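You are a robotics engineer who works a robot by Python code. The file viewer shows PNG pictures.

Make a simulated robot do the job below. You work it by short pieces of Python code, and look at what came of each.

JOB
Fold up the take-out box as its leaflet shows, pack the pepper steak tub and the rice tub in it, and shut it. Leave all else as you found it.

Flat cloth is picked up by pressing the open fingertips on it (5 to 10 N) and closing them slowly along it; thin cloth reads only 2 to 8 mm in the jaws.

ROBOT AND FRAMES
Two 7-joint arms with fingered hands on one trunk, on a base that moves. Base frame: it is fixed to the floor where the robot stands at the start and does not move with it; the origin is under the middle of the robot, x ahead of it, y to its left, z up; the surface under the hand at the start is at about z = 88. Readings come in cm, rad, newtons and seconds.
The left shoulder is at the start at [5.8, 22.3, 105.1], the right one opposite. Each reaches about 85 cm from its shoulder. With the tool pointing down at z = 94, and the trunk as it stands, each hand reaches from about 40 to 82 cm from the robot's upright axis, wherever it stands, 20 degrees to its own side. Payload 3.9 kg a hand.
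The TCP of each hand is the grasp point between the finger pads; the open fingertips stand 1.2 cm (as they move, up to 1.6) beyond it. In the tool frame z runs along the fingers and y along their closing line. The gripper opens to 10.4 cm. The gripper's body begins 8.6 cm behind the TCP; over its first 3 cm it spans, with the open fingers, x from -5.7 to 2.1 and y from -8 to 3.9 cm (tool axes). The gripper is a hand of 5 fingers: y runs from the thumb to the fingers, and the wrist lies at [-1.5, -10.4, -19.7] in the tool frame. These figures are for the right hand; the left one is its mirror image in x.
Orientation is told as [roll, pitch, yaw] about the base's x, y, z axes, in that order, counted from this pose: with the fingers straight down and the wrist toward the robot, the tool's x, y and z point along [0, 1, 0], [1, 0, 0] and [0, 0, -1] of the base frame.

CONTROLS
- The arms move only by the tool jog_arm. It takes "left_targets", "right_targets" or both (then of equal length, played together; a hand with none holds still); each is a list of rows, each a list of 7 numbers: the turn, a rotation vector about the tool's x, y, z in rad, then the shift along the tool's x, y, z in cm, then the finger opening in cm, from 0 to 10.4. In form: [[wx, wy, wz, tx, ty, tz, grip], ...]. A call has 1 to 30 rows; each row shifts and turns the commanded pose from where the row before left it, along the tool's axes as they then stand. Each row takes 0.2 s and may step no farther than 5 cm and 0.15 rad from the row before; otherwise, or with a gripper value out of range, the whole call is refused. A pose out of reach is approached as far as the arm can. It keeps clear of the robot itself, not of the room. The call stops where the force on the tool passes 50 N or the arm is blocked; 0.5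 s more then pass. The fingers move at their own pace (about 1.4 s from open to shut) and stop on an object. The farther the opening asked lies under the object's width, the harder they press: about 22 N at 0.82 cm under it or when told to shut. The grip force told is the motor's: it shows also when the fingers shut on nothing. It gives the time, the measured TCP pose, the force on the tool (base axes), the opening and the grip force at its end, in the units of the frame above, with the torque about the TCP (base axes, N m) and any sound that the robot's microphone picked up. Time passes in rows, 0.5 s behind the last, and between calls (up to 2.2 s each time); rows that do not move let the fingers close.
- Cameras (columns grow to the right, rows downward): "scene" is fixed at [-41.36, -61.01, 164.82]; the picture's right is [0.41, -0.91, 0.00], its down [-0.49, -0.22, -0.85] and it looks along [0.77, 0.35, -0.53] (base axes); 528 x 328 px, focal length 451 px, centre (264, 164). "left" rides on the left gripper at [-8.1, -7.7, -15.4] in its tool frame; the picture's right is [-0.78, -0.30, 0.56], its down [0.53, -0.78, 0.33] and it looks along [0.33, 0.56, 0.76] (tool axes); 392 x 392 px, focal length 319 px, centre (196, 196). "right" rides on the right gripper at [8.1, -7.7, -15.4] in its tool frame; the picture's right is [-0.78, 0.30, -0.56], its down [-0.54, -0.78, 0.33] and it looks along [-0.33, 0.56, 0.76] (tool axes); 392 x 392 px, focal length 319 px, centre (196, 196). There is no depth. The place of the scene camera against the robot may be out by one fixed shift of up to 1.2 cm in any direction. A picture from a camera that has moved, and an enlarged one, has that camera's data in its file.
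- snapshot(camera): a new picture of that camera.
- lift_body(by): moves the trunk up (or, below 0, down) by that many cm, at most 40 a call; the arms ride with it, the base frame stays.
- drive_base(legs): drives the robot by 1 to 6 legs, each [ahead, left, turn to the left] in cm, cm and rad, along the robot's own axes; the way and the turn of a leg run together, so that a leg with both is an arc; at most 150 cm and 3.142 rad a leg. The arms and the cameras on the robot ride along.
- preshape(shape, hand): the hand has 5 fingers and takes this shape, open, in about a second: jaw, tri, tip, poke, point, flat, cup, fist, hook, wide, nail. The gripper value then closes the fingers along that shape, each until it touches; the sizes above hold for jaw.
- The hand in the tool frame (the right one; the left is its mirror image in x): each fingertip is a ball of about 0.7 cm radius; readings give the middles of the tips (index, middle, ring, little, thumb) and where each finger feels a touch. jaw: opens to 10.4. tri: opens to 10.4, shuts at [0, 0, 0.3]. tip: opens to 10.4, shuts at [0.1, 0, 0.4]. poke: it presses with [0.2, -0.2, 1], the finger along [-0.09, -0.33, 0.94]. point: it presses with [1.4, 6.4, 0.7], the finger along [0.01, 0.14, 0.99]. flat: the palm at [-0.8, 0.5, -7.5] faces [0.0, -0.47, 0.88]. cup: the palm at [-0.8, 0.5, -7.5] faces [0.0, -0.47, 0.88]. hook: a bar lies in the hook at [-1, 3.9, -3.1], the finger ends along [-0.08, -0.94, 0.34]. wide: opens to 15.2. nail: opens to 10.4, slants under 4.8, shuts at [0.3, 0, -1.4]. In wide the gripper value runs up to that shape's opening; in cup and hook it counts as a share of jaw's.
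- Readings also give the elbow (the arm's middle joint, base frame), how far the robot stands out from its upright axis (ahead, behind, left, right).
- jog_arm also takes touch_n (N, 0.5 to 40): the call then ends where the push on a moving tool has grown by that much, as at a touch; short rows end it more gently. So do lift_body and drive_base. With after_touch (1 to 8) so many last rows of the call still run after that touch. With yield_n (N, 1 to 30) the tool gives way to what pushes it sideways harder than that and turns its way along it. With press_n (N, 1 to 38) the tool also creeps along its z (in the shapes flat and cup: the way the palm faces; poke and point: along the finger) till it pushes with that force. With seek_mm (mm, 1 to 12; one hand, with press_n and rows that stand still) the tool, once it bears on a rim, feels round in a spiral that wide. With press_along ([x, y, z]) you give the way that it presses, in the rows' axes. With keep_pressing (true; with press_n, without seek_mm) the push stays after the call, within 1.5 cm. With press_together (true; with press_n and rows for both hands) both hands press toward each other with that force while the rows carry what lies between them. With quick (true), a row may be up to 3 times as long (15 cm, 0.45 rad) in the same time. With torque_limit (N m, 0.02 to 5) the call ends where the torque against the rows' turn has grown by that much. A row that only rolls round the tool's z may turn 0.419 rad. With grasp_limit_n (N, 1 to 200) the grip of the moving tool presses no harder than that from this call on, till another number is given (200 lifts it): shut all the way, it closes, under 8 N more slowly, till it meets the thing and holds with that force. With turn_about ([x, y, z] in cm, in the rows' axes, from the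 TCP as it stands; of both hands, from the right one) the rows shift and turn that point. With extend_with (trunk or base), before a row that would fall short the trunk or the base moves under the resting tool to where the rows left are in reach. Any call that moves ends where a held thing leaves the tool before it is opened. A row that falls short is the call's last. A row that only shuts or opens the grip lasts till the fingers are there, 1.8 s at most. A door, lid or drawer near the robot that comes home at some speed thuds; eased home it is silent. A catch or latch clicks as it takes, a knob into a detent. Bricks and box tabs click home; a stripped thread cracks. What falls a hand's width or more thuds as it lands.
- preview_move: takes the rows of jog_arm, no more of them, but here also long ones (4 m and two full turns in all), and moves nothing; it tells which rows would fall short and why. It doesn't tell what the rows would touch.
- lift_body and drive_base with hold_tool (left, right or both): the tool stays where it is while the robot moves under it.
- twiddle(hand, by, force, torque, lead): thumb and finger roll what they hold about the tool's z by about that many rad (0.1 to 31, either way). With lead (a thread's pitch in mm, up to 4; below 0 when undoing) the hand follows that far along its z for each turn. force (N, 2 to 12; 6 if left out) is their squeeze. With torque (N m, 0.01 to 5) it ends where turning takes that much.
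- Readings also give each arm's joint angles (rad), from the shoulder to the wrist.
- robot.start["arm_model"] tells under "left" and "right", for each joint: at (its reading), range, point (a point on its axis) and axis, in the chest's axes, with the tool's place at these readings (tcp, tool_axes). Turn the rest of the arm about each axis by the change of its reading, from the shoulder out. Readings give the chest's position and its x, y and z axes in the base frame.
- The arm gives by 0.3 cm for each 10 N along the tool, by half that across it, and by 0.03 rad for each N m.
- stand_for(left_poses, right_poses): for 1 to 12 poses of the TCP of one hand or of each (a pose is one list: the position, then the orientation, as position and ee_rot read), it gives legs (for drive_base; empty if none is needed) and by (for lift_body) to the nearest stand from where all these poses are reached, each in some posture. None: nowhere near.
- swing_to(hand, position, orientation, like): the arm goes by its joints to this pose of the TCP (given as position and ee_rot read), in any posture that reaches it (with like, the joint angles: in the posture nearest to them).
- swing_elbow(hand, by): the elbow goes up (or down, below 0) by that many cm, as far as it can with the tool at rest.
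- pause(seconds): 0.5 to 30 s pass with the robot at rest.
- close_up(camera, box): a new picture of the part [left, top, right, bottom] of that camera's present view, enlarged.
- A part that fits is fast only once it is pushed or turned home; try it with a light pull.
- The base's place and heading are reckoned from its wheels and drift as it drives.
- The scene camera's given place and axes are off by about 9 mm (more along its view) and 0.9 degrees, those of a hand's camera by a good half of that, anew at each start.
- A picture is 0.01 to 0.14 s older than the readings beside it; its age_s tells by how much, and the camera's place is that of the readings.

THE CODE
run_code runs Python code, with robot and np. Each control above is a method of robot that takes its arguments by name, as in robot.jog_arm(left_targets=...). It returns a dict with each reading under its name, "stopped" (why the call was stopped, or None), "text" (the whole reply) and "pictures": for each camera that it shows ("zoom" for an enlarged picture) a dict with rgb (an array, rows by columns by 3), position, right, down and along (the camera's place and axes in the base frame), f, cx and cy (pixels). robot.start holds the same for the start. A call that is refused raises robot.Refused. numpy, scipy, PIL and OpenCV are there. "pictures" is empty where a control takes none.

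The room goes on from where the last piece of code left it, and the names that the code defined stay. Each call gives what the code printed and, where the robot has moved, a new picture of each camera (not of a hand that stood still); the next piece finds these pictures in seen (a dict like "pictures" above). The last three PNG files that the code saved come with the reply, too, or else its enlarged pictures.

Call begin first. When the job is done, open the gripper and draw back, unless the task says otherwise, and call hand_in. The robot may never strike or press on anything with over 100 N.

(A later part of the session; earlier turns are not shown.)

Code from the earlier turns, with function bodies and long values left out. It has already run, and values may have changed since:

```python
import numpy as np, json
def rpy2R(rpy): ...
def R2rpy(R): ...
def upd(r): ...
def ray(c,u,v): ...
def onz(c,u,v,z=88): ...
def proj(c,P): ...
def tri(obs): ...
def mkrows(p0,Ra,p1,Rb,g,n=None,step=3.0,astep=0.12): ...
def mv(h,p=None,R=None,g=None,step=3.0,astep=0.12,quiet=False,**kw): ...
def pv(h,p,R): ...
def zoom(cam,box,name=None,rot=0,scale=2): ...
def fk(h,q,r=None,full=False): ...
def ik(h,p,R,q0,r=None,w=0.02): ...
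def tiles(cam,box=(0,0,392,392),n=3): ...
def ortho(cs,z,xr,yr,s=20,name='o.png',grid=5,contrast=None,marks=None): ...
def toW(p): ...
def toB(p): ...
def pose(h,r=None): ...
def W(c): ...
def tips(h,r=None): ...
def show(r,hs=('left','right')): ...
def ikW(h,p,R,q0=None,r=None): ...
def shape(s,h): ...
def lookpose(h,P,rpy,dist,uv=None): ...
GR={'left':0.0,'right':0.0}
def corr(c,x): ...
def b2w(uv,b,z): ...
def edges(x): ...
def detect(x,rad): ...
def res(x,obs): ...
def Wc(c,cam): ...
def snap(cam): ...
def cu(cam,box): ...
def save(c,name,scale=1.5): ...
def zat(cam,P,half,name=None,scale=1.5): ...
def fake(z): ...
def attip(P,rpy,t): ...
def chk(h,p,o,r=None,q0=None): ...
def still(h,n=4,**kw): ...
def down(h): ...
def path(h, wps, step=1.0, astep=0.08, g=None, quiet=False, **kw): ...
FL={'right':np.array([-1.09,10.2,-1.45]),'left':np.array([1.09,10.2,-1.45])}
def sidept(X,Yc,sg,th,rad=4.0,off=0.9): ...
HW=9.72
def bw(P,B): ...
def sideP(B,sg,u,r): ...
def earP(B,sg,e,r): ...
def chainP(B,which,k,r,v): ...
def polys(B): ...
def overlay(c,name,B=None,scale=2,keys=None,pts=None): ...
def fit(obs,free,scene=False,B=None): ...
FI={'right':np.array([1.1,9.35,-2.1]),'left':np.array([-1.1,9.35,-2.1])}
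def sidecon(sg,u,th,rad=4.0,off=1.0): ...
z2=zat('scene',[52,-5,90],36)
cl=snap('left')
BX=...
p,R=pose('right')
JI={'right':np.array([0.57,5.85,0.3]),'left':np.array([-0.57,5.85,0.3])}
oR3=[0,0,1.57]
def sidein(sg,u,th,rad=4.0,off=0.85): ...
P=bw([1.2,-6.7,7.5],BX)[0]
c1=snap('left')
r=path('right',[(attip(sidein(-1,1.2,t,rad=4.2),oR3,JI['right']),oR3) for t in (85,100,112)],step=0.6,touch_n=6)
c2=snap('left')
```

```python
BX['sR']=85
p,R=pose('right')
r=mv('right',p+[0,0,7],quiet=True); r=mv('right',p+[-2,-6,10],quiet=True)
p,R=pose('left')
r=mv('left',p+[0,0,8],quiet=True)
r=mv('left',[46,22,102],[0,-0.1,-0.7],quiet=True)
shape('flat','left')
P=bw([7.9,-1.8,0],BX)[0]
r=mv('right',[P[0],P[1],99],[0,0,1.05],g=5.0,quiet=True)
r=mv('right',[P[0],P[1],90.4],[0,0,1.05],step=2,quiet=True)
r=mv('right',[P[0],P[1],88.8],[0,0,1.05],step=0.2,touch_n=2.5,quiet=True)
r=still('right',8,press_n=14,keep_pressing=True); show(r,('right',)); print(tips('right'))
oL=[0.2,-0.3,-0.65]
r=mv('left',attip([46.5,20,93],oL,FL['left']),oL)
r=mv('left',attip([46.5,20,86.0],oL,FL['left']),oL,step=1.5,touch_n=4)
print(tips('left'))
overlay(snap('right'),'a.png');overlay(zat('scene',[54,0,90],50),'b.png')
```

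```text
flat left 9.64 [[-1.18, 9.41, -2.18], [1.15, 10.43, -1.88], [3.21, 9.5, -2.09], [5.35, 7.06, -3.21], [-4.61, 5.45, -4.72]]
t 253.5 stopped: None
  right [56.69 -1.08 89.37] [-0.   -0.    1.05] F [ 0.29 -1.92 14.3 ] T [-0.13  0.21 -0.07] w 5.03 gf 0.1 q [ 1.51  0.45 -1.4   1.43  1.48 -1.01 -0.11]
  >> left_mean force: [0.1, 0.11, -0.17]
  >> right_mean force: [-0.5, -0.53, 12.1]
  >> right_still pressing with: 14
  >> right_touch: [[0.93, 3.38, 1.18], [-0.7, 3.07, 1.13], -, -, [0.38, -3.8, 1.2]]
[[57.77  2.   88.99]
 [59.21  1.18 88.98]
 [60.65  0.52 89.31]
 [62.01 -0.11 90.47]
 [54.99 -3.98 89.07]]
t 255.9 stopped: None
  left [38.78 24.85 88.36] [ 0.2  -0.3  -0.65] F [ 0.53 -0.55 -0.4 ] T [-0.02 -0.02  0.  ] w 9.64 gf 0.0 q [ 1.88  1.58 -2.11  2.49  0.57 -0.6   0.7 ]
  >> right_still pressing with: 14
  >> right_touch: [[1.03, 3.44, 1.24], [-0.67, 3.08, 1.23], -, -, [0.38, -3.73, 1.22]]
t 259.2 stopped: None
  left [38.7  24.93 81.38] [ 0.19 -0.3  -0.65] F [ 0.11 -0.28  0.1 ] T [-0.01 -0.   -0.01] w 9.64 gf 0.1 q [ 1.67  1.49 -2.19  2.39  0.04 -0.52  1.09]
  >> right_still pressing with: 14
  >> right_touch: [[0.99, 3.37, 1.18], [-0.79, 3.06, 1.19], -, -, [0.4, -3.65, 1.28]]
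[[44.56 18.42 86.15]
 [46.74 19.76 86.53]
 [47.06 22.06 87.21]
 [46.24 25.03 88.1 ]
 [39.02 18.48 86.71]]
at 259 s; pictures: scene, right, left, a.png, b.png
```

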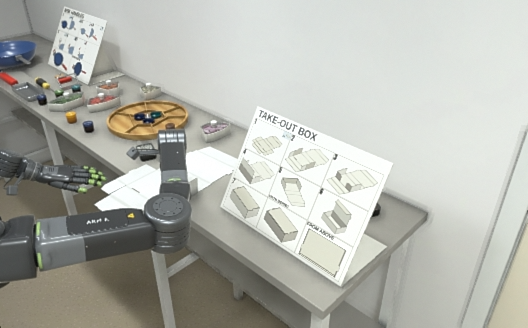

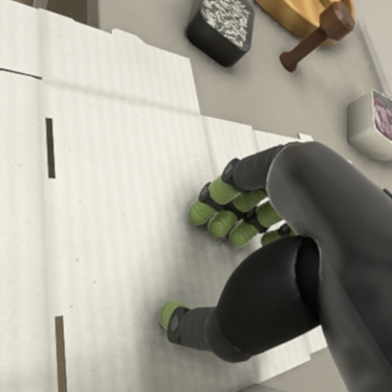

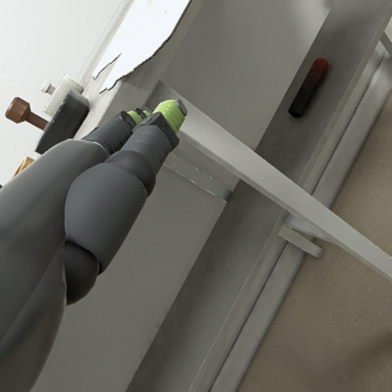

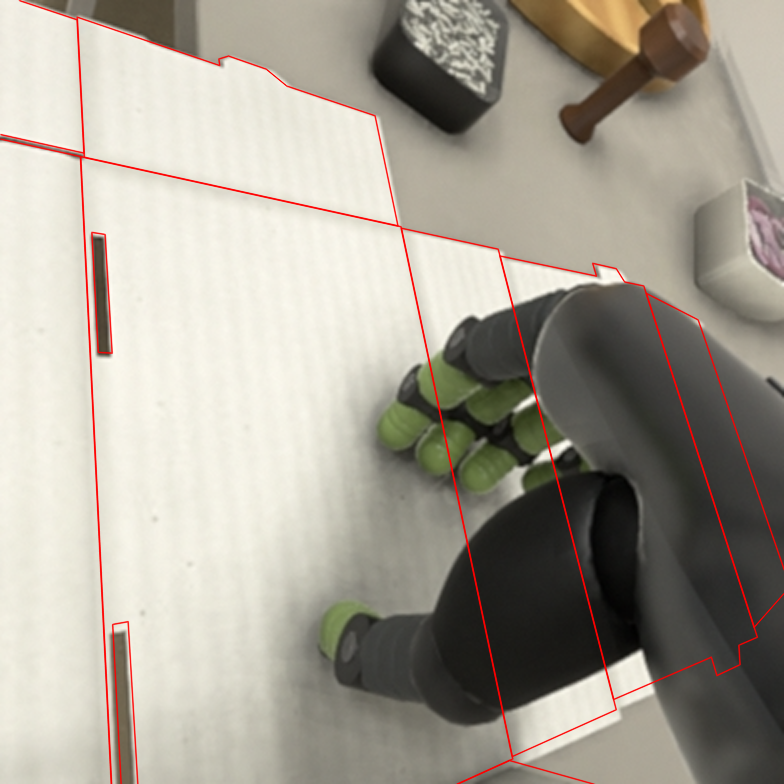

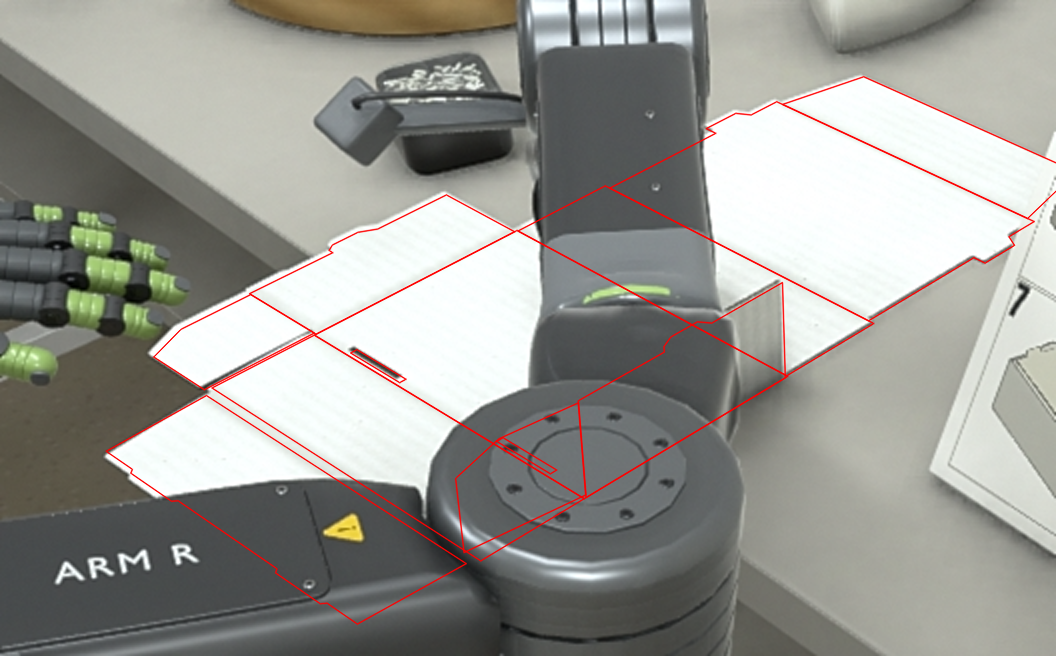

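```python
r=path('left',[(attip([49.5,13.7,86.0],oL,FL['left']),oL)],touch_n=5); print(tips('left'))
r=path('left',[(attip(sidecon(1,1.6,t,off=0.9),oL,FL['left']),oL) for t in (0,10,20,30,40,50)],step=0.5,touch_n=8); print(tips('left'))
oL2=[0.05,-0.25,-1.0]
r=path('left',[(attip(sidecon(1,1.6,50)+[0,0.7,0],oL,FL['left']),oL),(attip(sidecon(1,2.0,50)+[0,0.7,0],oL2,FI['left']),oL2)],step=0.6,touch_n=6); print(tips('left'))
r=path('left',[(attip(sidecon(1,2.0,t),oL2,FI['left']),oL2) for t in (55,70,85,100,110,120,132)],step=0.5,touch_n=8); print(tips('left'))
r=upd(robot.pause(seconds=4)); show(r,('left',))
c1=snap('right')
r=path('left',[(attip(sidecon(1,2.0,t),oL2,FI['left']),oL2) for t in (115,100,85,70)]+[(attip([49,16,93],oL2,FI['left']),oL2)],step=1)
c2=snap('right')
overlay(c1,'a.png',dict(BX,sL=128,eL=5));overlay(c2,'b.png',dict(BX,sL=90,eL=5))
```

```text
t 262.6 stopped: None
  left [41.73 18.77 81.49] [ 0.2  -0.3  -0.64] F [-1.    1.23 -1.3 ] T [-0.03 -0.03  0.02] w 0.0 gf 0.0 q [ 1.52  1.2  -2.02  2.36  0.05 -0.75  1.21]
  >> left_touch: [-, [0.83, 8.34, -5.2], -, -, -]
  >> right_still pressing with: 14
  >> right_touch: [[1.01, 3.31, 1.16], [-0.93, 3.23, 1.19], -, -, [0.44, -3.71, 1.21]]
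[[47.57 12.24 86.47]
 [49.79 13.66 86.53]
 [50.12 15.93 87.29]
 [49.28 18.88 88.21]
 [42.12 12.26 86.76]]
t 265.7 stopped: None
  left [41.64 18.06 85.87] [ 0.2  -0.3  -0.66] F [-0.67  1.78 -2.6 ] T [0.13 0.11 0.01] w 9.62 gf 0.0 q [ 1.73  1.22 -2.06  2.44  0.26 -0.79  1.13]
  >> left_touch: [[-1.61, 10.22, -2.12], -, -, -, -]
  >> right_still pressing with: 14
  >> right_touch: [[1.02, 3.43, 1.19], [-0.77, 3.01, 1.15], -, -, [0.42, -3.75, 1.26]]
[[47.31 11.59 90.57]
 [49.56 12.8  91.1 ]
 [49.98 15.12 91.68]
 [49.18 18.09 92.59]
 [41.93 11.57 91.15]]
t 269.6 stopped: None
  left [46.3  21.72 86.34] [ 0.05 -0.25 -1.  ] F [-0.14 -0.48 -0.4 ] T [0.01 0.04 0.05] w 0.03 gf 0.0 q [ 1.98  1.21 -2.23  2.    1.97 -0.33 -0.61]
  >> right_still pressing with: 14
  >> right_touch: [[1.04, 3.44, 1.16], [-0.74, 3.12, 1.23], -, -, [0.29, -3.74, 1.18]]
[[49.86 13.61 91.04]
 [52.39 14.06 91.04]
 [53.72 16.08 91.35]
 [54.21 19.16 92.08]
 [44.94 15.8  92.11]]
t 273.5 stopped: None
  left [46.71 15.68 87.36] [ 0.05 -0.25 -1.  ] F [-0.4   1.35  0.9 ] T [-0.07 -0.03  0.05] w 9.61 gf 0.1 q [ 1.92  1.08 -2.13  2.05  1.51 -0.32 -0.05]
  >> left_touch: [[-1.55, 10.28, -2.34], -, -, -, -]
  >> right_still pressing with: 14
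  >> right_touch: [[1.01, 3.44, 1.27], [-0.84, 3.07, 1.26], -, -, [0.46, -3.77, 1.16]]
[[50.45  7.73 92.07]
 [52.84  8.04 92.06]
 [54.16 10.06 92.36]
 [54.64 13.15 93.09]
 [45.38  9.76 93.13]]
t 277.5 stopped: None
  left [46.73 15.66 87.39] [ 0.05 -0.25 -1.  ] F [-0.36  0.4   0.4 ] T [-0.14 -0.06  0.  ] w 9.61 gf 0.0 q [ 1.92  1.08 -2.13  2.05  1.51 -0.32 -0.05]
  >> left_mean force: [0.16, 0.95, 0.54]
  >> left_touch: [[-1.62, 10.19, -2.11], -, -, -, -]
  >> right_mean force: [-0.33, -0.04, 13.5]
  >> right_still pressing with: 14
  >> right_touch: [[1.08, 3.32, 1.16], [-0.77, 3.05, 1.19], -, -, [0.37, -3.72, 1.14]]
t 280.7 stopped: None
  left [45.52 23.95 88.79] [ 0.05 -0.25 -1.  ] F [-0.33 -0.55  0.  ] T [-0.04  0.    0.  ] w 0.0 gf 0.1 q [ 1.87  1.33 -1.99  2.02  1.94 -0.51 -0.6 ]
  >> right_still pressing with: 14
  >> right_touch: [[0.98, 3.35, 1.16], [-0.83, 3.15, 1.17], -, -, [0.39, -3.65, 1.16]]
at 281 s; pictures: scene, left, a.png, b.png
```

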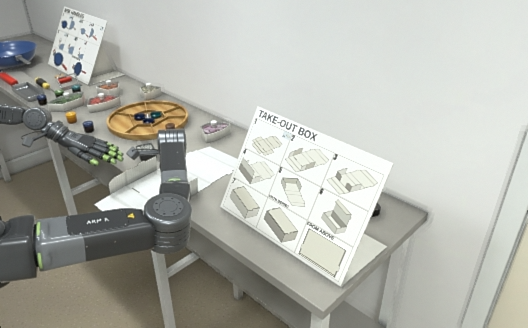

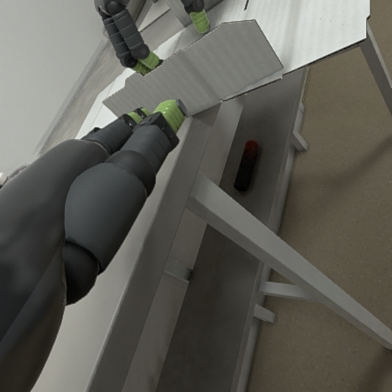

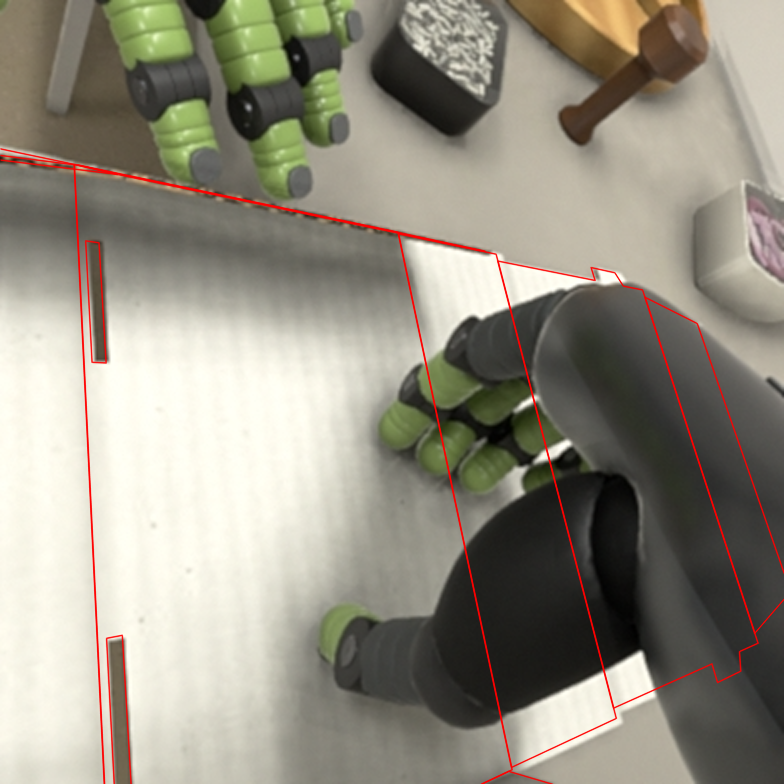

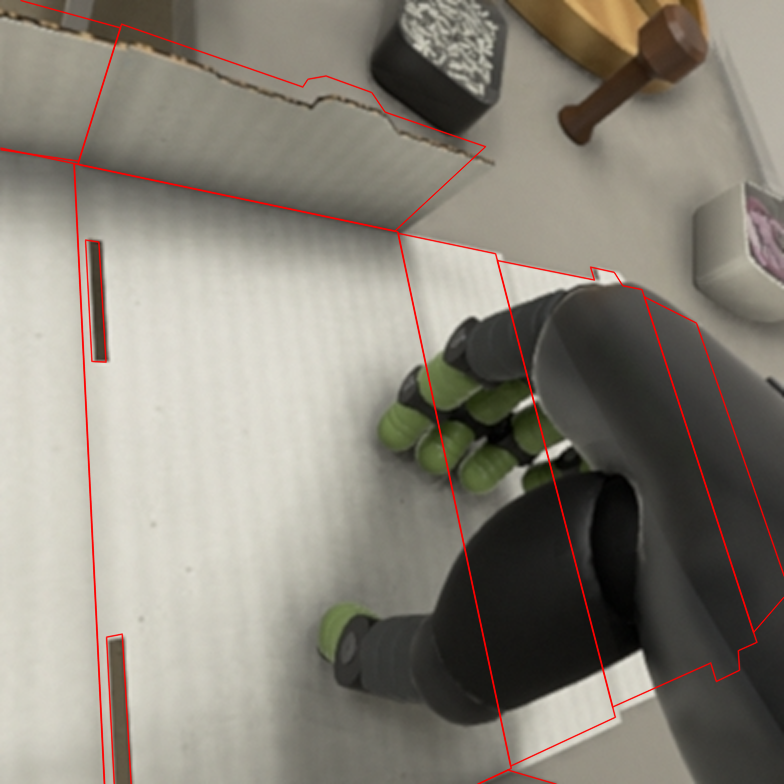

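```python
BX=fit([(c2,lambda b:sideP(b,1,11.65,5.4),(494,163),2)],['sL'],B=dict(BX,sL=95)); BX['eL']=5
p,R=pose('left')
r=mv('left',p+[-2,2,10],quiet=True)
shape('jaw','left'); GR['left']=10.4
oL3=[0,0,-1.45]
P=bw([1.0,7.4,7.5],BX)[0]
r=mv('left',attip(P+[0,4,2],oL3,JI['left']),oL3,quiet=True)
r=mv('left',attip(P,oL3,JI['left']),oL3)
print(tips('left'))
r=path('left',[(attip(bw([1.0,7.4,4.1],BX)[0],oL3,JI['left']),oL3)],step=0.5,touch_n=4)
r=path('left',[(attip(sidein(1,1.0,t,rad=4.2),oL3,JI['left']),oL3) for t in (97,88,80)],step=0.4,touch_n=6)
r=upd(robot.pause(seconds=2))
c1=snap('right')
r=path('left',[(attip(sidein(1,1.0,t,rad=4.2),oL3,JI['left']),oL3) for t in (90,100,110)],step=0.6,touch_n=6)
p,R=pose('left'); r=mv('left',p+[0,0,4],quiet=True)
c2=snap('right')
overlay(c1,'a.png',dict(BX,sL=78));overlay(c2,'b.png',dict(BX,sL=90))
```

```text
{'sL': 96.953} res cm [-0.16  0.03]
jaw left 9.74 [[-0.6, 6.35, 0.07], [1.04, 6.14, 0.46], [2.88, 6.72, -0.35], [4.44, 6.15, -2.18], [-0.65, -5.09, 0.34]]
t 285.9 stopped: None
  left [49.27 13.2  95.75] [ 0.   -0.   -1.45] F [ 0.38 -0.71 -0.1 ] T [0.03 0.01 0.  ] w 9.65 gf 0.0 q [ 1.9   0.81 -1.78  1.65  2.16 -1.01 -0.77]
  >> right_still pressing with: 14
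  >> right_touch: [-, [-0.89, 3.19, 1.25], -, -, [0.42, -3.76, 1.1]]
[[49.36  7.23 95.44]
 [51.05  7.48 95.38]
 [52.78  7.56 95.84]
 [54.26  7.98 97.69]
 [48.59 19.15 95.52]]
t 287.8 stopped: None
  left [49.21 13.53 92.71] [-0.    0.   -1.46] F [0.09 0.04 0.3 ] T [-0.02 -0.01  0.02] w 9.65 gf 0.0 q [ 1.87  0.81 -1.84  1.66  2.16 -0.95 -0.8 ]
  >> right_still pressing with: 14
  >> right_touch: [-, [-0.89, 3.17, 1.16], -, -, [0.38, -3.68, 1.27]]
t 289.6 stopped: None
  left [49.06 15.61 92.61] [-0.    0.   -1.45] F [ 0.48 -0.14 -0.5 ] T [ 0.   -0.01 -0.02] w 9.65 gf 0.2 q [ 1.87  0.86 -1.83  1.66  2.16 -0.98 -0.83]
  >> right_still pressing with: 14
  >> right_touch: [[1.01, 3.42, 1.27], [-0.79, 2.94, 1.14], -, -, [0.45, -3.74, 1.2]]
t 293.7 stopped: None
  left [49.23 13.22 91.96] [-0.    0.   -1.45] F [ 0.13 -0.06 -0.5 ] T [0.01 0.03 0.  ] w 9.65 gf 0.1 q [ 1.85  0.81 -1.83  1.66  2.13 -0.94 -0.78]
  >> right_still pressing with: 14
  >> right_touch: [[0.88, 3.38, 1.1], [-0.71, 3.0, 1.11], -, -, [0.38, -3.69, 1.03]]
at 295 s; pictures: scene, left, a.png, b.png
```

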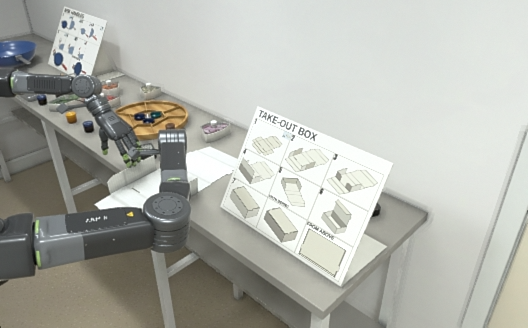

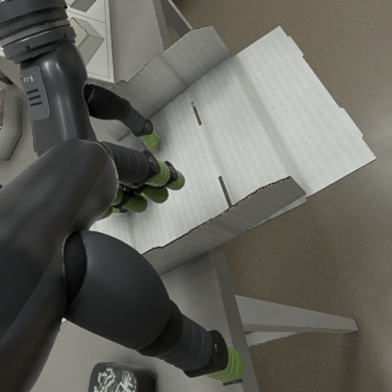

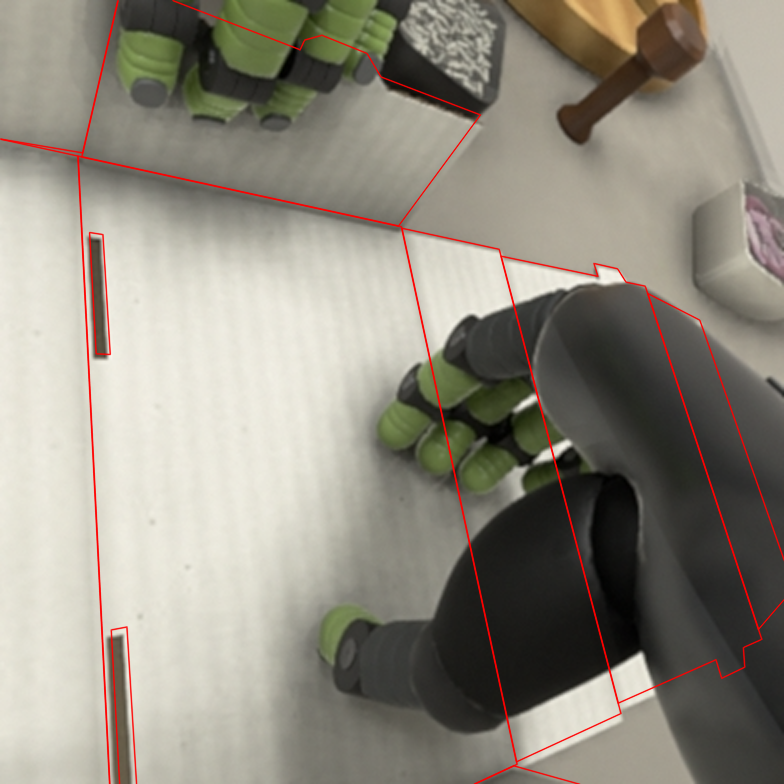

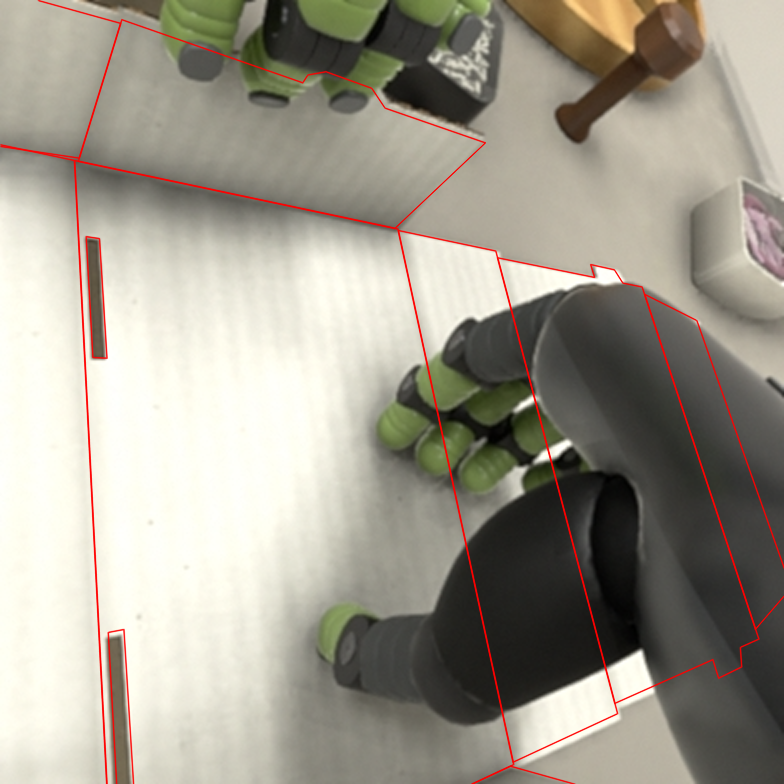

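```python
BX['sL']=86
JR={'right':np.array([-2.82,5.95,0.02]),'left':np.array([2.82,5.95,0.02])}
def earpose(sg,phi,e=4.3,zz=2.1,off=1.05,ymax=0.12):
    h='left' if sg>0 else 'right'; f=np.radians(phi)
    P=bw([0.1-e*np.cos(f)-off*np.sin(f),sg*(HW-e*np.sin(f)+off*np.cos(f)),zz],BX)[0]
    yaw=BX['a']+sg*np.clip(-1.57+f,-1.3,ymax)
    o=[0,0,yaw]; return attip(P,o,JR[h]),o
q=None
for ph in (-20,0,40,80,120): q=chk('left',*earpose(1,ph),q0=q)
r=mv('left',g=10.4,quiet=True)
p,o=earpose(1,-25)
r=mv('left',p+[0,0,7],o,quiet=True)
r=path('left',[(p,o)],step=1,touch_n=4); print(tips('left'))
r=path('left',[earpose(1,t) for t in (0,15,30,45,60,75)],step=0.8,astep=0.06,touch_n=6)
overlay(snap('right'),'a.png',dict(BX,eL=75,sL=90));overlay(snap('left'),'b.png',dict(BX,eL=75,sL=90))
```

```text
left [39.84 16.62 90.22] [ 1.9   1.11 -1.92  2.11  1.8  -0.78 -0.35] 0.0 elb [ 19.81  50.83 114.92] wr [ 37.81  26.97 109.95]
   left [39.31 15.17 90.22] [ 1.9   1.08 -1.92  2.14  1.76 -0.76 -0.27] 0.0 elb [ 20.65  50.31 115.19] wr [ 37.28  25.53 109.95]
   left [38.3   9.85 90.22] [ 1.78  0.94 -1.78  2.32  1.12 -0.92  0.75] 0.0 elb [ 24.7   47.54 113.91] wr [ 32.16  18.44 109.94]
   left [40.54  3.4  90.22] [ 1.74  0.49 -1.72  2.23  0.91 -1.5   1.7 ] 0.0 elb [ 33.52  35.91 113.9 ] wr [ 30.32   6.04 109.94]
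   left [44.46  1.68 90.22] [ 1.72  0.34 -1.7   2.02  0.97 -1.65  1.88] 0.0 elb [ 35.22  31.3  113.61] wr [ 33.91   1.25 109.95]
t 302.3 stopped: None
  left [40.06 17.09 90.15] [-0.    0.01 -1.23] F [ 0.11 -0.28  0.5 ] T [-0.02  0.   -0.01] w 9.65 gf 0.1 q [ 1.93  1.1  -1.96  2.1   1.82 -0.77 -0.36]
  >> right_still pressing with: 14
  >> right_touch: [-, [-0.85, 3.06, 1.17], -, -, [0.45, -3.71, 1.2]]
[[41.44 11.36 89.94]
 [43.05 11.9  89.72]
 [44.72 12.35 90.17]
 [46.09 13.07 92.02]
 [38.1  22.75 89.98]]
t 309.1 stopped: None
  left [40.2   3.86 90.19] [ 0.  -0.  -0.2] F [-0.96  0.28 -0.6 ] T [-0.02  0.   -0.05] w 9.66 gf 0.0 q [ 1.85  0.51 -1.85  2.27  0.92 -1.36  1.69]
  >> right_still pressing with: 14
  >> right_touch: [-, [-0.74, 3.1, 1.13], -, -, [0.44, -3.71, 1.21]]
at 310 s; pictures: scene, left, a.png, b.png
```

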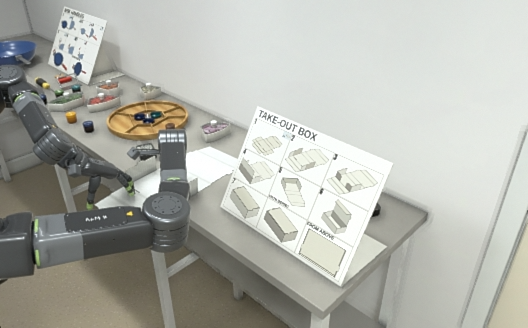

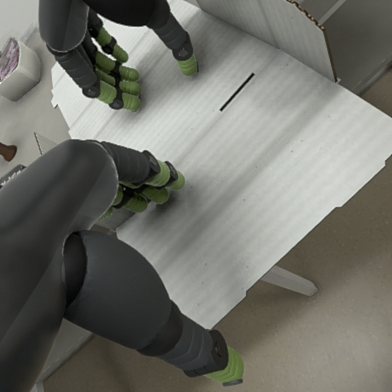

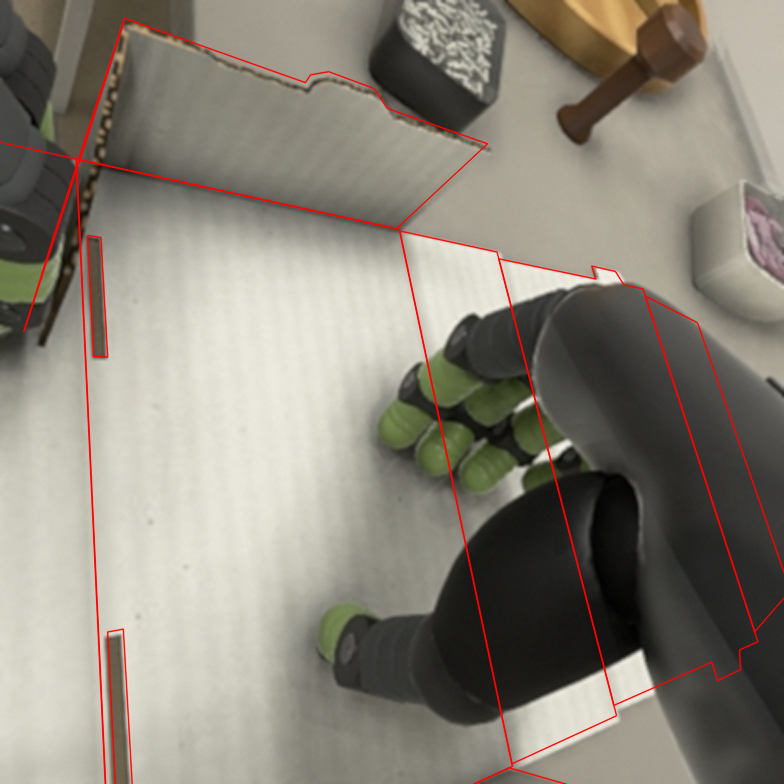

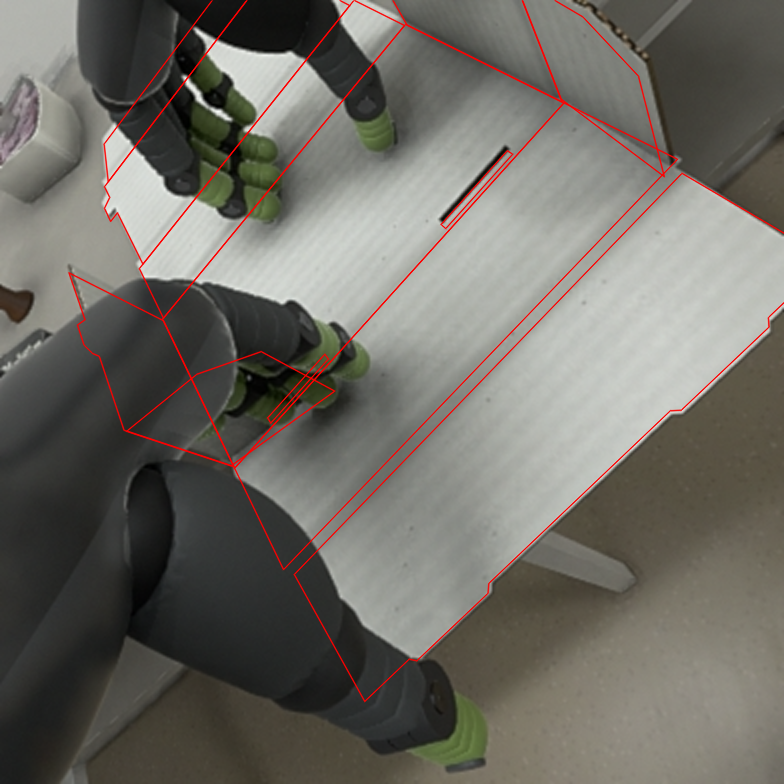

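```python
r=path('left',[earpose(1,t) for t in (85,95,105,110)],step=0.5,astep=0.06,touch_n=6)
r=upd(robot.pause(seconds=4)); show(r,('left',))
c1=snap('right')
r=path('left',[earpose(1,t) for t in (95,80,65,55)],step=0.8,astep=0.06,touch_n=6)
c2=snap('right')
overlay(c1,'a.png',dict(BX,eL=118,sL=90));overlay(c2,'b.png',dict(BX,eL=88,sL=90))
```

```text
t 314.3 stopped: None
  left [43.62  1.51 90.08] [0.   0.01 0.19] F [0.56 0.21 1.  ] T [-0.04  0.03 -0.03] w 9.57 gf 0.0 q [ 1.82  0.32 -1.8   2.04  1.03 -1.57  1.96]
  >> left_touch: [-, [1.32, 7.3, -1.32], -, -, -]
  >> right_still pressing with: 14
  >> right_touch: [[1.05, 3.37, 1.23], [-0.76, 3.13, 1.21], -, -, [0.37, -3.68, 1.15]]
t 318.4 stopped: None
  left [43.67  1.49 90.1 ] [0.   0.01 0.19] F [ 0.04 -0.09  0.5 ] T [-0.01 -0.01  0.01] w 10.08 gf 0.1 q [ 1.82  0.32 -1.8   2.04  1.03 -1.57  1.96]
  >> left_mean force: [-0.12, 0.1, 0.13]
  >> right_mean force: [0.28, 0.84, 13.89]
  >> right_still pressing with: 14
  >> right_touch: [-, [-0.78, 3.15, 1.22], -, -, [0.4, -3.66, 1.23]]
t 322.3 stopped: None
  left [38.74  7.39 90.33] [ 0.   -0.01 -0.55] F [-0.83 -0.63  1.2 ] T [ 0.   -0.03  0.  ] w 10.08 gf 0.0 q [ 1.91  0.76 -1.92  2.35  0.93 -1.04  1.27]
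  >> right_still pressing with: 14
  >> right_touch: [-, [-0.76, 3.12, 1.15], -, -, [0.39, -3.7, 1.17]]
at 322 s; pictures: scene, left, a.png, b.png
```

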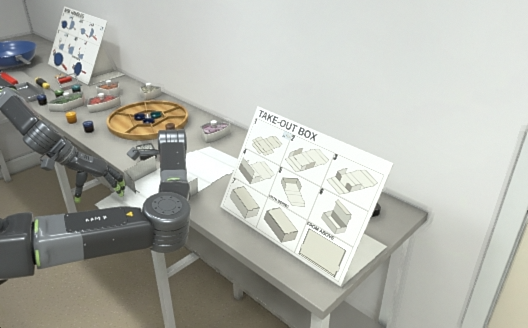

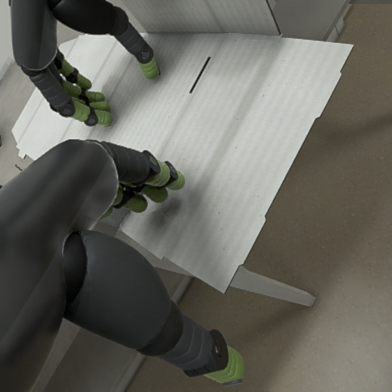

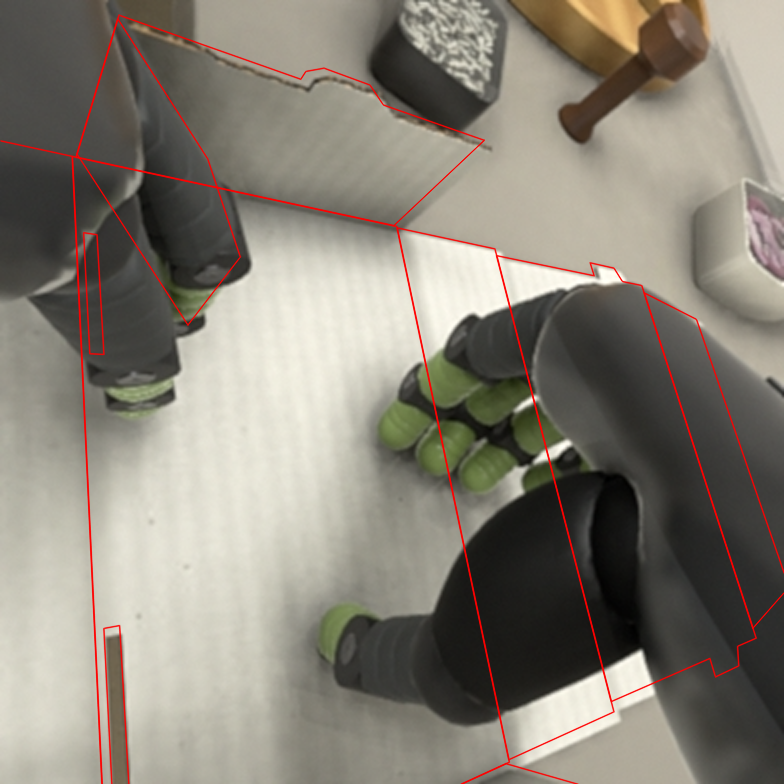

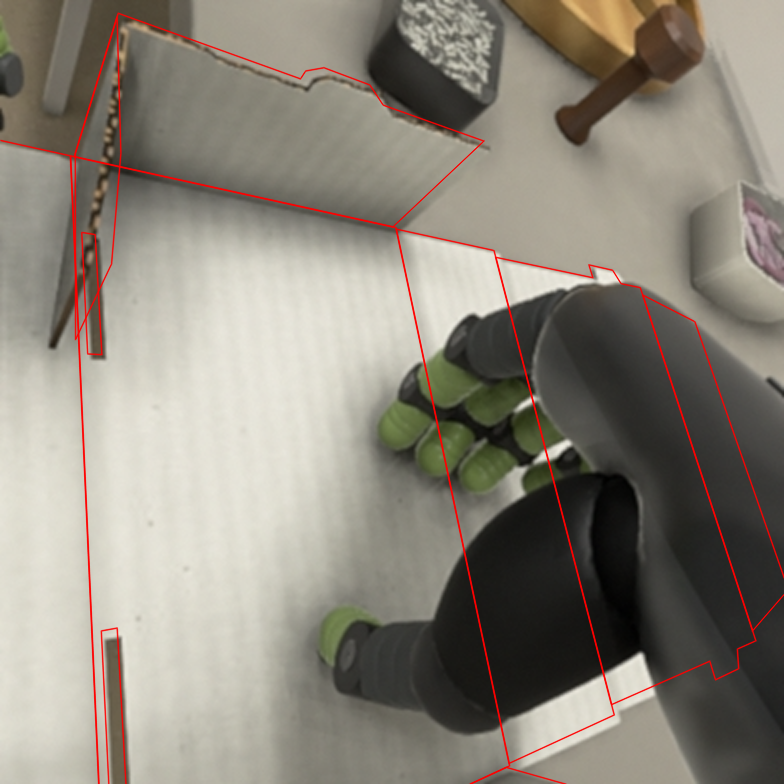

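```python
r=path('left',[earpose(1,t) for t in (70,85,100,110,116)],step=0.6,astep=0.06,touch_n=6)
r=upd(robot.pause(seconds=4))
r=path('left',[earpose(1,t) for t in (100,80,65)],step=0.8,astep=0.06,touch_n=6)
p,R=pose('left'); r=mv('left',p+[-2,1,0],quiet=True)
c2=snap('right')
overlay(c2,'b.png',dict(BX,eL=88,sL=91))
```

```text
t 326.5 stopped: None
  left [44.06  1.43 90.13] [0.   0.   0.19] F [ 0.45 -0.9  -0.2 ] T [ 0.01 -0.01 -0.01] w 10.08 gf 0.0 q [ 1.84  0.31 -1.8   2.04  1.04 -1.56  1.96]
  >> right_still pressing with: 14
  >> right_touch: [-, [-0.81, 3.19, 1.25], -, -, [0.42, -3.61, 1.17]]
t 333.6 stopped: None
  left [39.34  5.69 90.28] [ 0.   -0.   -0.38] F [ 0.76 -0.03 -0.3 ] T [-0.01  0.03  0.  ] w 10.08 gf 0.0 q [ 1.86  0.65 -1.86  2.33  0.91 -1.22  1.49]
  >> right_still pressing with: 14
  >> right_touch: [[0.95, 3.39, 1.18], [-0.74, 3.17, 1.25], -, -, [0.35, -3.68, 1.14]]
at 334 s; pictures: scene, left, b.png
```

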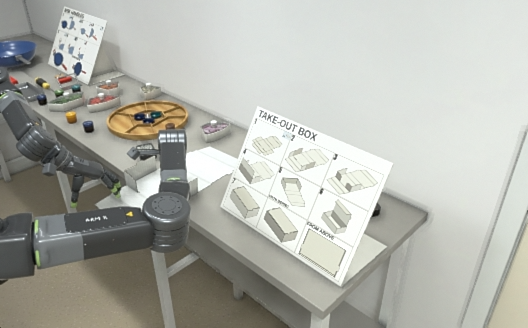

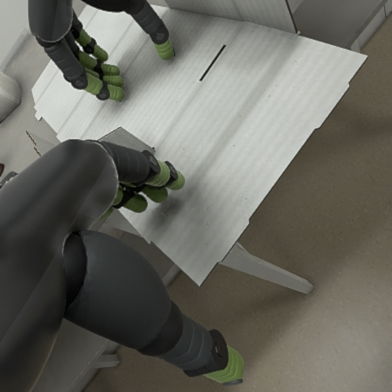

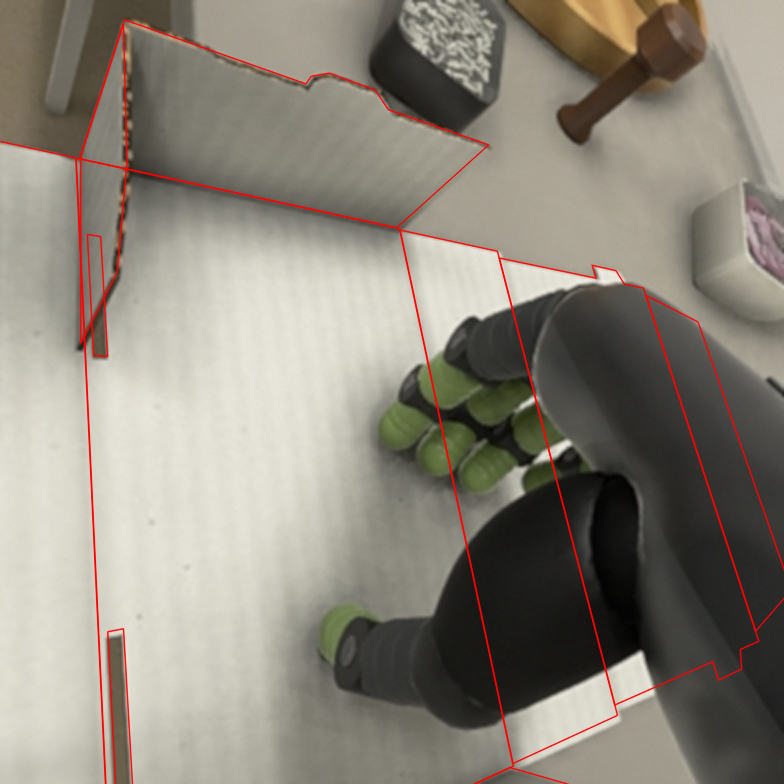

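```python
BX.update(eL=88,sL=91)
p,R=pose('left'); r=mv('left',p+[-1,4,10],quiet=True)
p,R=pose('right'); r=mv('right',p+[0,0,9],quiet=True)
p,o=earpose(-1,-25)
r=mv('right',p+[0,0,8],o,g=10.4,quiet=True)
def hold(h,u,v,yaw,F=14,g=5.0):
    P=bw([u,v,0],BX)[0];o=[0,0,yaw]
    r=mv(h,[P[0],P[1],99],o,g=g,quiet=True)
    r=mv(h,[P[0],P[1],90.4],o,step=2,quiet=True)
    r=mv(h,[P[0],P[1],88.8],o,step=0.2,touch_n=2.5,quiet=True)
    r=still(h,8,press_n=F,keep_pressing=True); show(r,(h,)); print(tips(h))
hold('left',7.9,1.8,-1.0)
r=path('right',[(p,o)],step=1,touch_n=4); print(tips('right'))
overlay(snap('left'),'a.png');overlay(snap('right'),'b.png')
```

```text
t 347.8 stopped: None
  left [56.6   2.13 89.41] [-0. -0. -1.] F [ 1.23  1.   14.2 ] T [0.4  0.28 0.02] w 5.05 gf 0.0 q [ 1.69  0.5  -1.65  1.49  1.6  -0.85 -0.01]
  >> left_mean force: [0.1, 0.2, 12.13]
  >> left_still pressing with: 14
  >> left_touch: [-, [0.87, 3.19, 1.27], -, -, [-0.48, -3.79, 1.2]]
  >> right_mean force: [-0.14, 0.01, -0.11]
[[57.75 -0.94 89.01]
 [59.29 -0.07 88.99]
 [60.69  0.83 89.43]
 [62.08  1.45 90.59]
 [54.82  4.96 89.13]]
t 352.2 stopped: None
  right [ 42.37 -17.89  90.25] [-0.   -0.    1.36] F [-0.19 -0.07 -0.6 ] T [ 0.01 -0.01  0.02] w 9.83 gf 0.1 q [ 1.34  1.06 -1.18  1.98  1.77 -1.16 -0.53]
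  >> left_still pressing with: 14
  >> left_touch: [-, -, -, -, [-0.5, -3.74, 1.26]]
[[ 42.94 -12.2   90.04]
 [ 44.64 -12.32  89.87]
 [ 46.23 -12.71  90.28]
 [ 47.8  -13.26  92.14]
 [ 41.15 -23.66  90.06]]
at 352 s; pictures: scene, right, left, a.png, b.png
```

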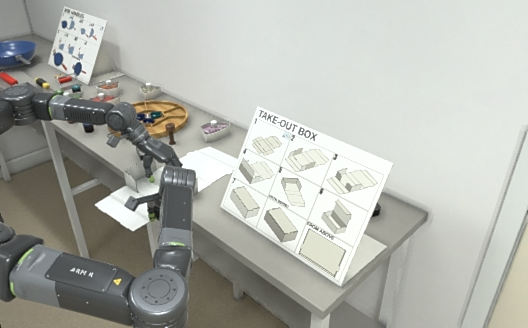

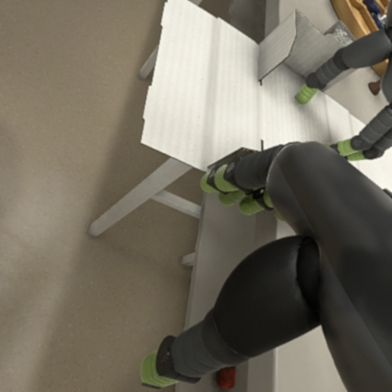

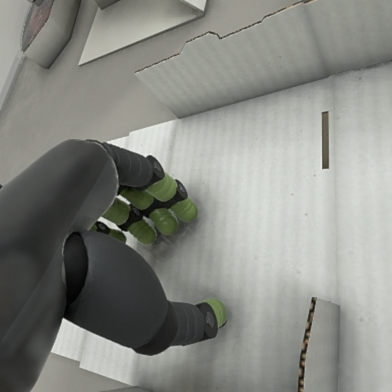

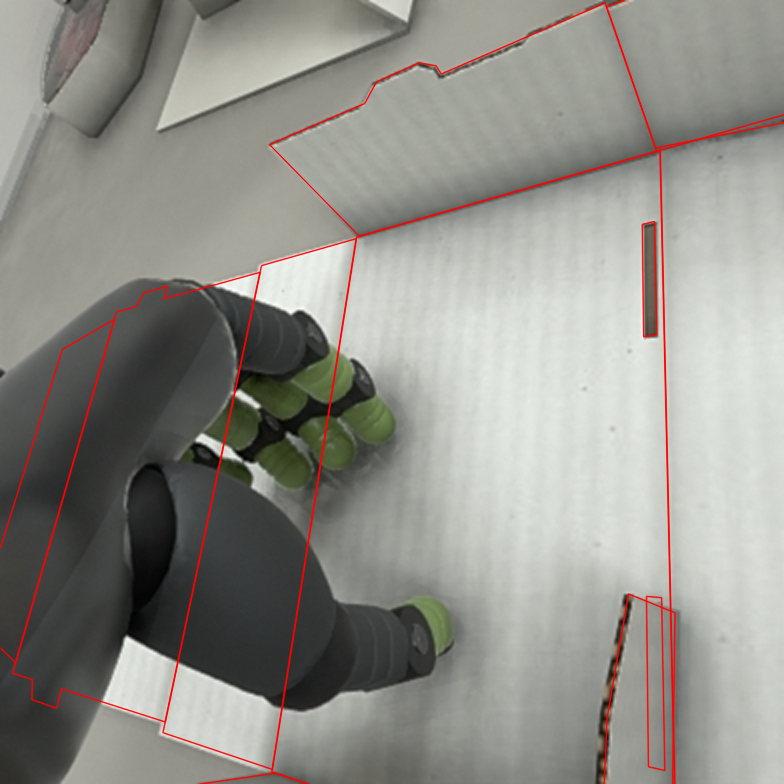

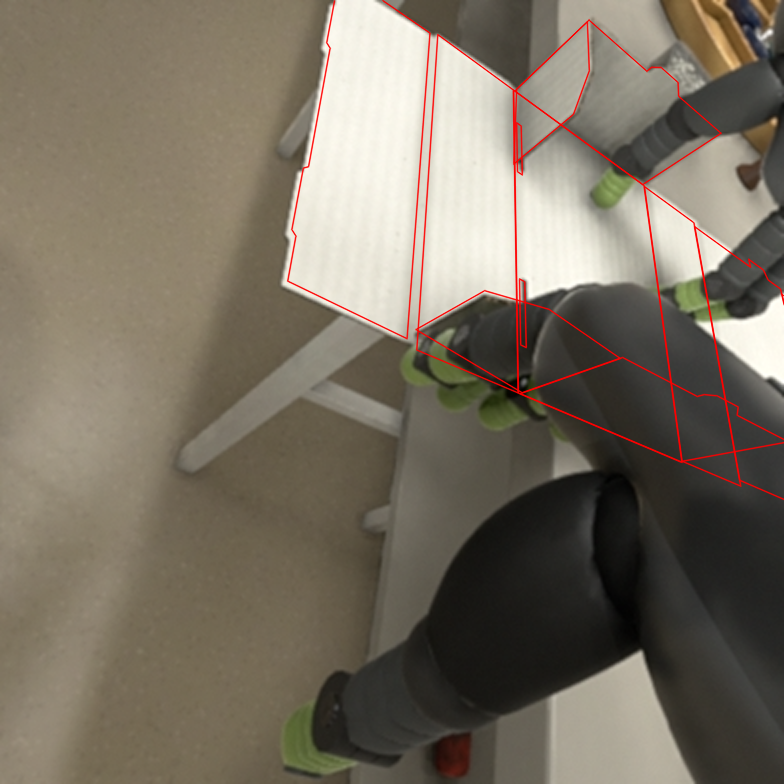

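```python
r=path('right',[earpose(-1,t) for t in (0,15,30,45,60,75)],step=0.8,astep=0.06,touch_n=6)
c0=snap('left')
r=path('right',[earpose(-1,t) for t in (85,95,105,113)],step=0.5,astep=0.06,touch_n=6)
r=upd(robot.pause(seconds=4))
r=path('right',[earpose(-1,t) for t in (100,80,65)],step=0.8,astep=0.06,touch_n=6)
p,R=pose('right'); r=mv('right',p+[-2,-1,0],quiet=True)
c2=snap('left')
overlay(c0,'a.png',dict(BX,eR=80,sR=91));overlay(c2,'b.png',dict(BX,eR=88,sR=91))
```

```text
t 358.8 stopped: None
  right [40.64 -5.03 90.26] [0.01 0.   0.33] F [-0.21  0.56  0.1 ] T [ 0.01 -0.01 -0.03] w 9.83 gf 0.0 q [ 1.42  0.61 -1.33  2.29  0.85 -1.57  1.24]
  >> left_still pressing with: 14
  >> left_touch: [[-1.02, 3.4, 1.21], -, -, -, [-0.45, -3.69, 1.14]]
t 361.8 stopped: None
  right [44.3  -2.15 90.14] [-0.    0.01 -0.06] F [-0.33  0.3  -0.1 ] T [-0.04 -0.   -0.03] w 9.76 gf 0.1 q [ 1.49  0.39 -1.41  2.08  0.82 -1.8   1.59]
  >> left_still pressing with: 14
  >> left_touch: [[-1.05, 3.43, 1.1], -, -, -, [-0.43, -3.68, 1.22]]
  >> right_touch: [-, [-1.45, 7.39, -1.37], -, -, -]
t 369.1 stopped: None
  right [39.82 -6.91 90.27] [-0.  -0.   0.5] F [-0.62  0.51  0.3 ] T [0.03 0.   0.03] w 9.83 gf 0.1 q [ 1.46  0.74 -1.37  2.33  0.93 -1.39  1.06]
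  >> left_still pressing with: 14
  >> left_touch: [[-1.05, 3.38, 1.21], [0.69, 3.1, 1.1], -, -, [-0.35, -3.72, 1.21]]
at 370 s; pictures: scene, right, a.png, b.png
```

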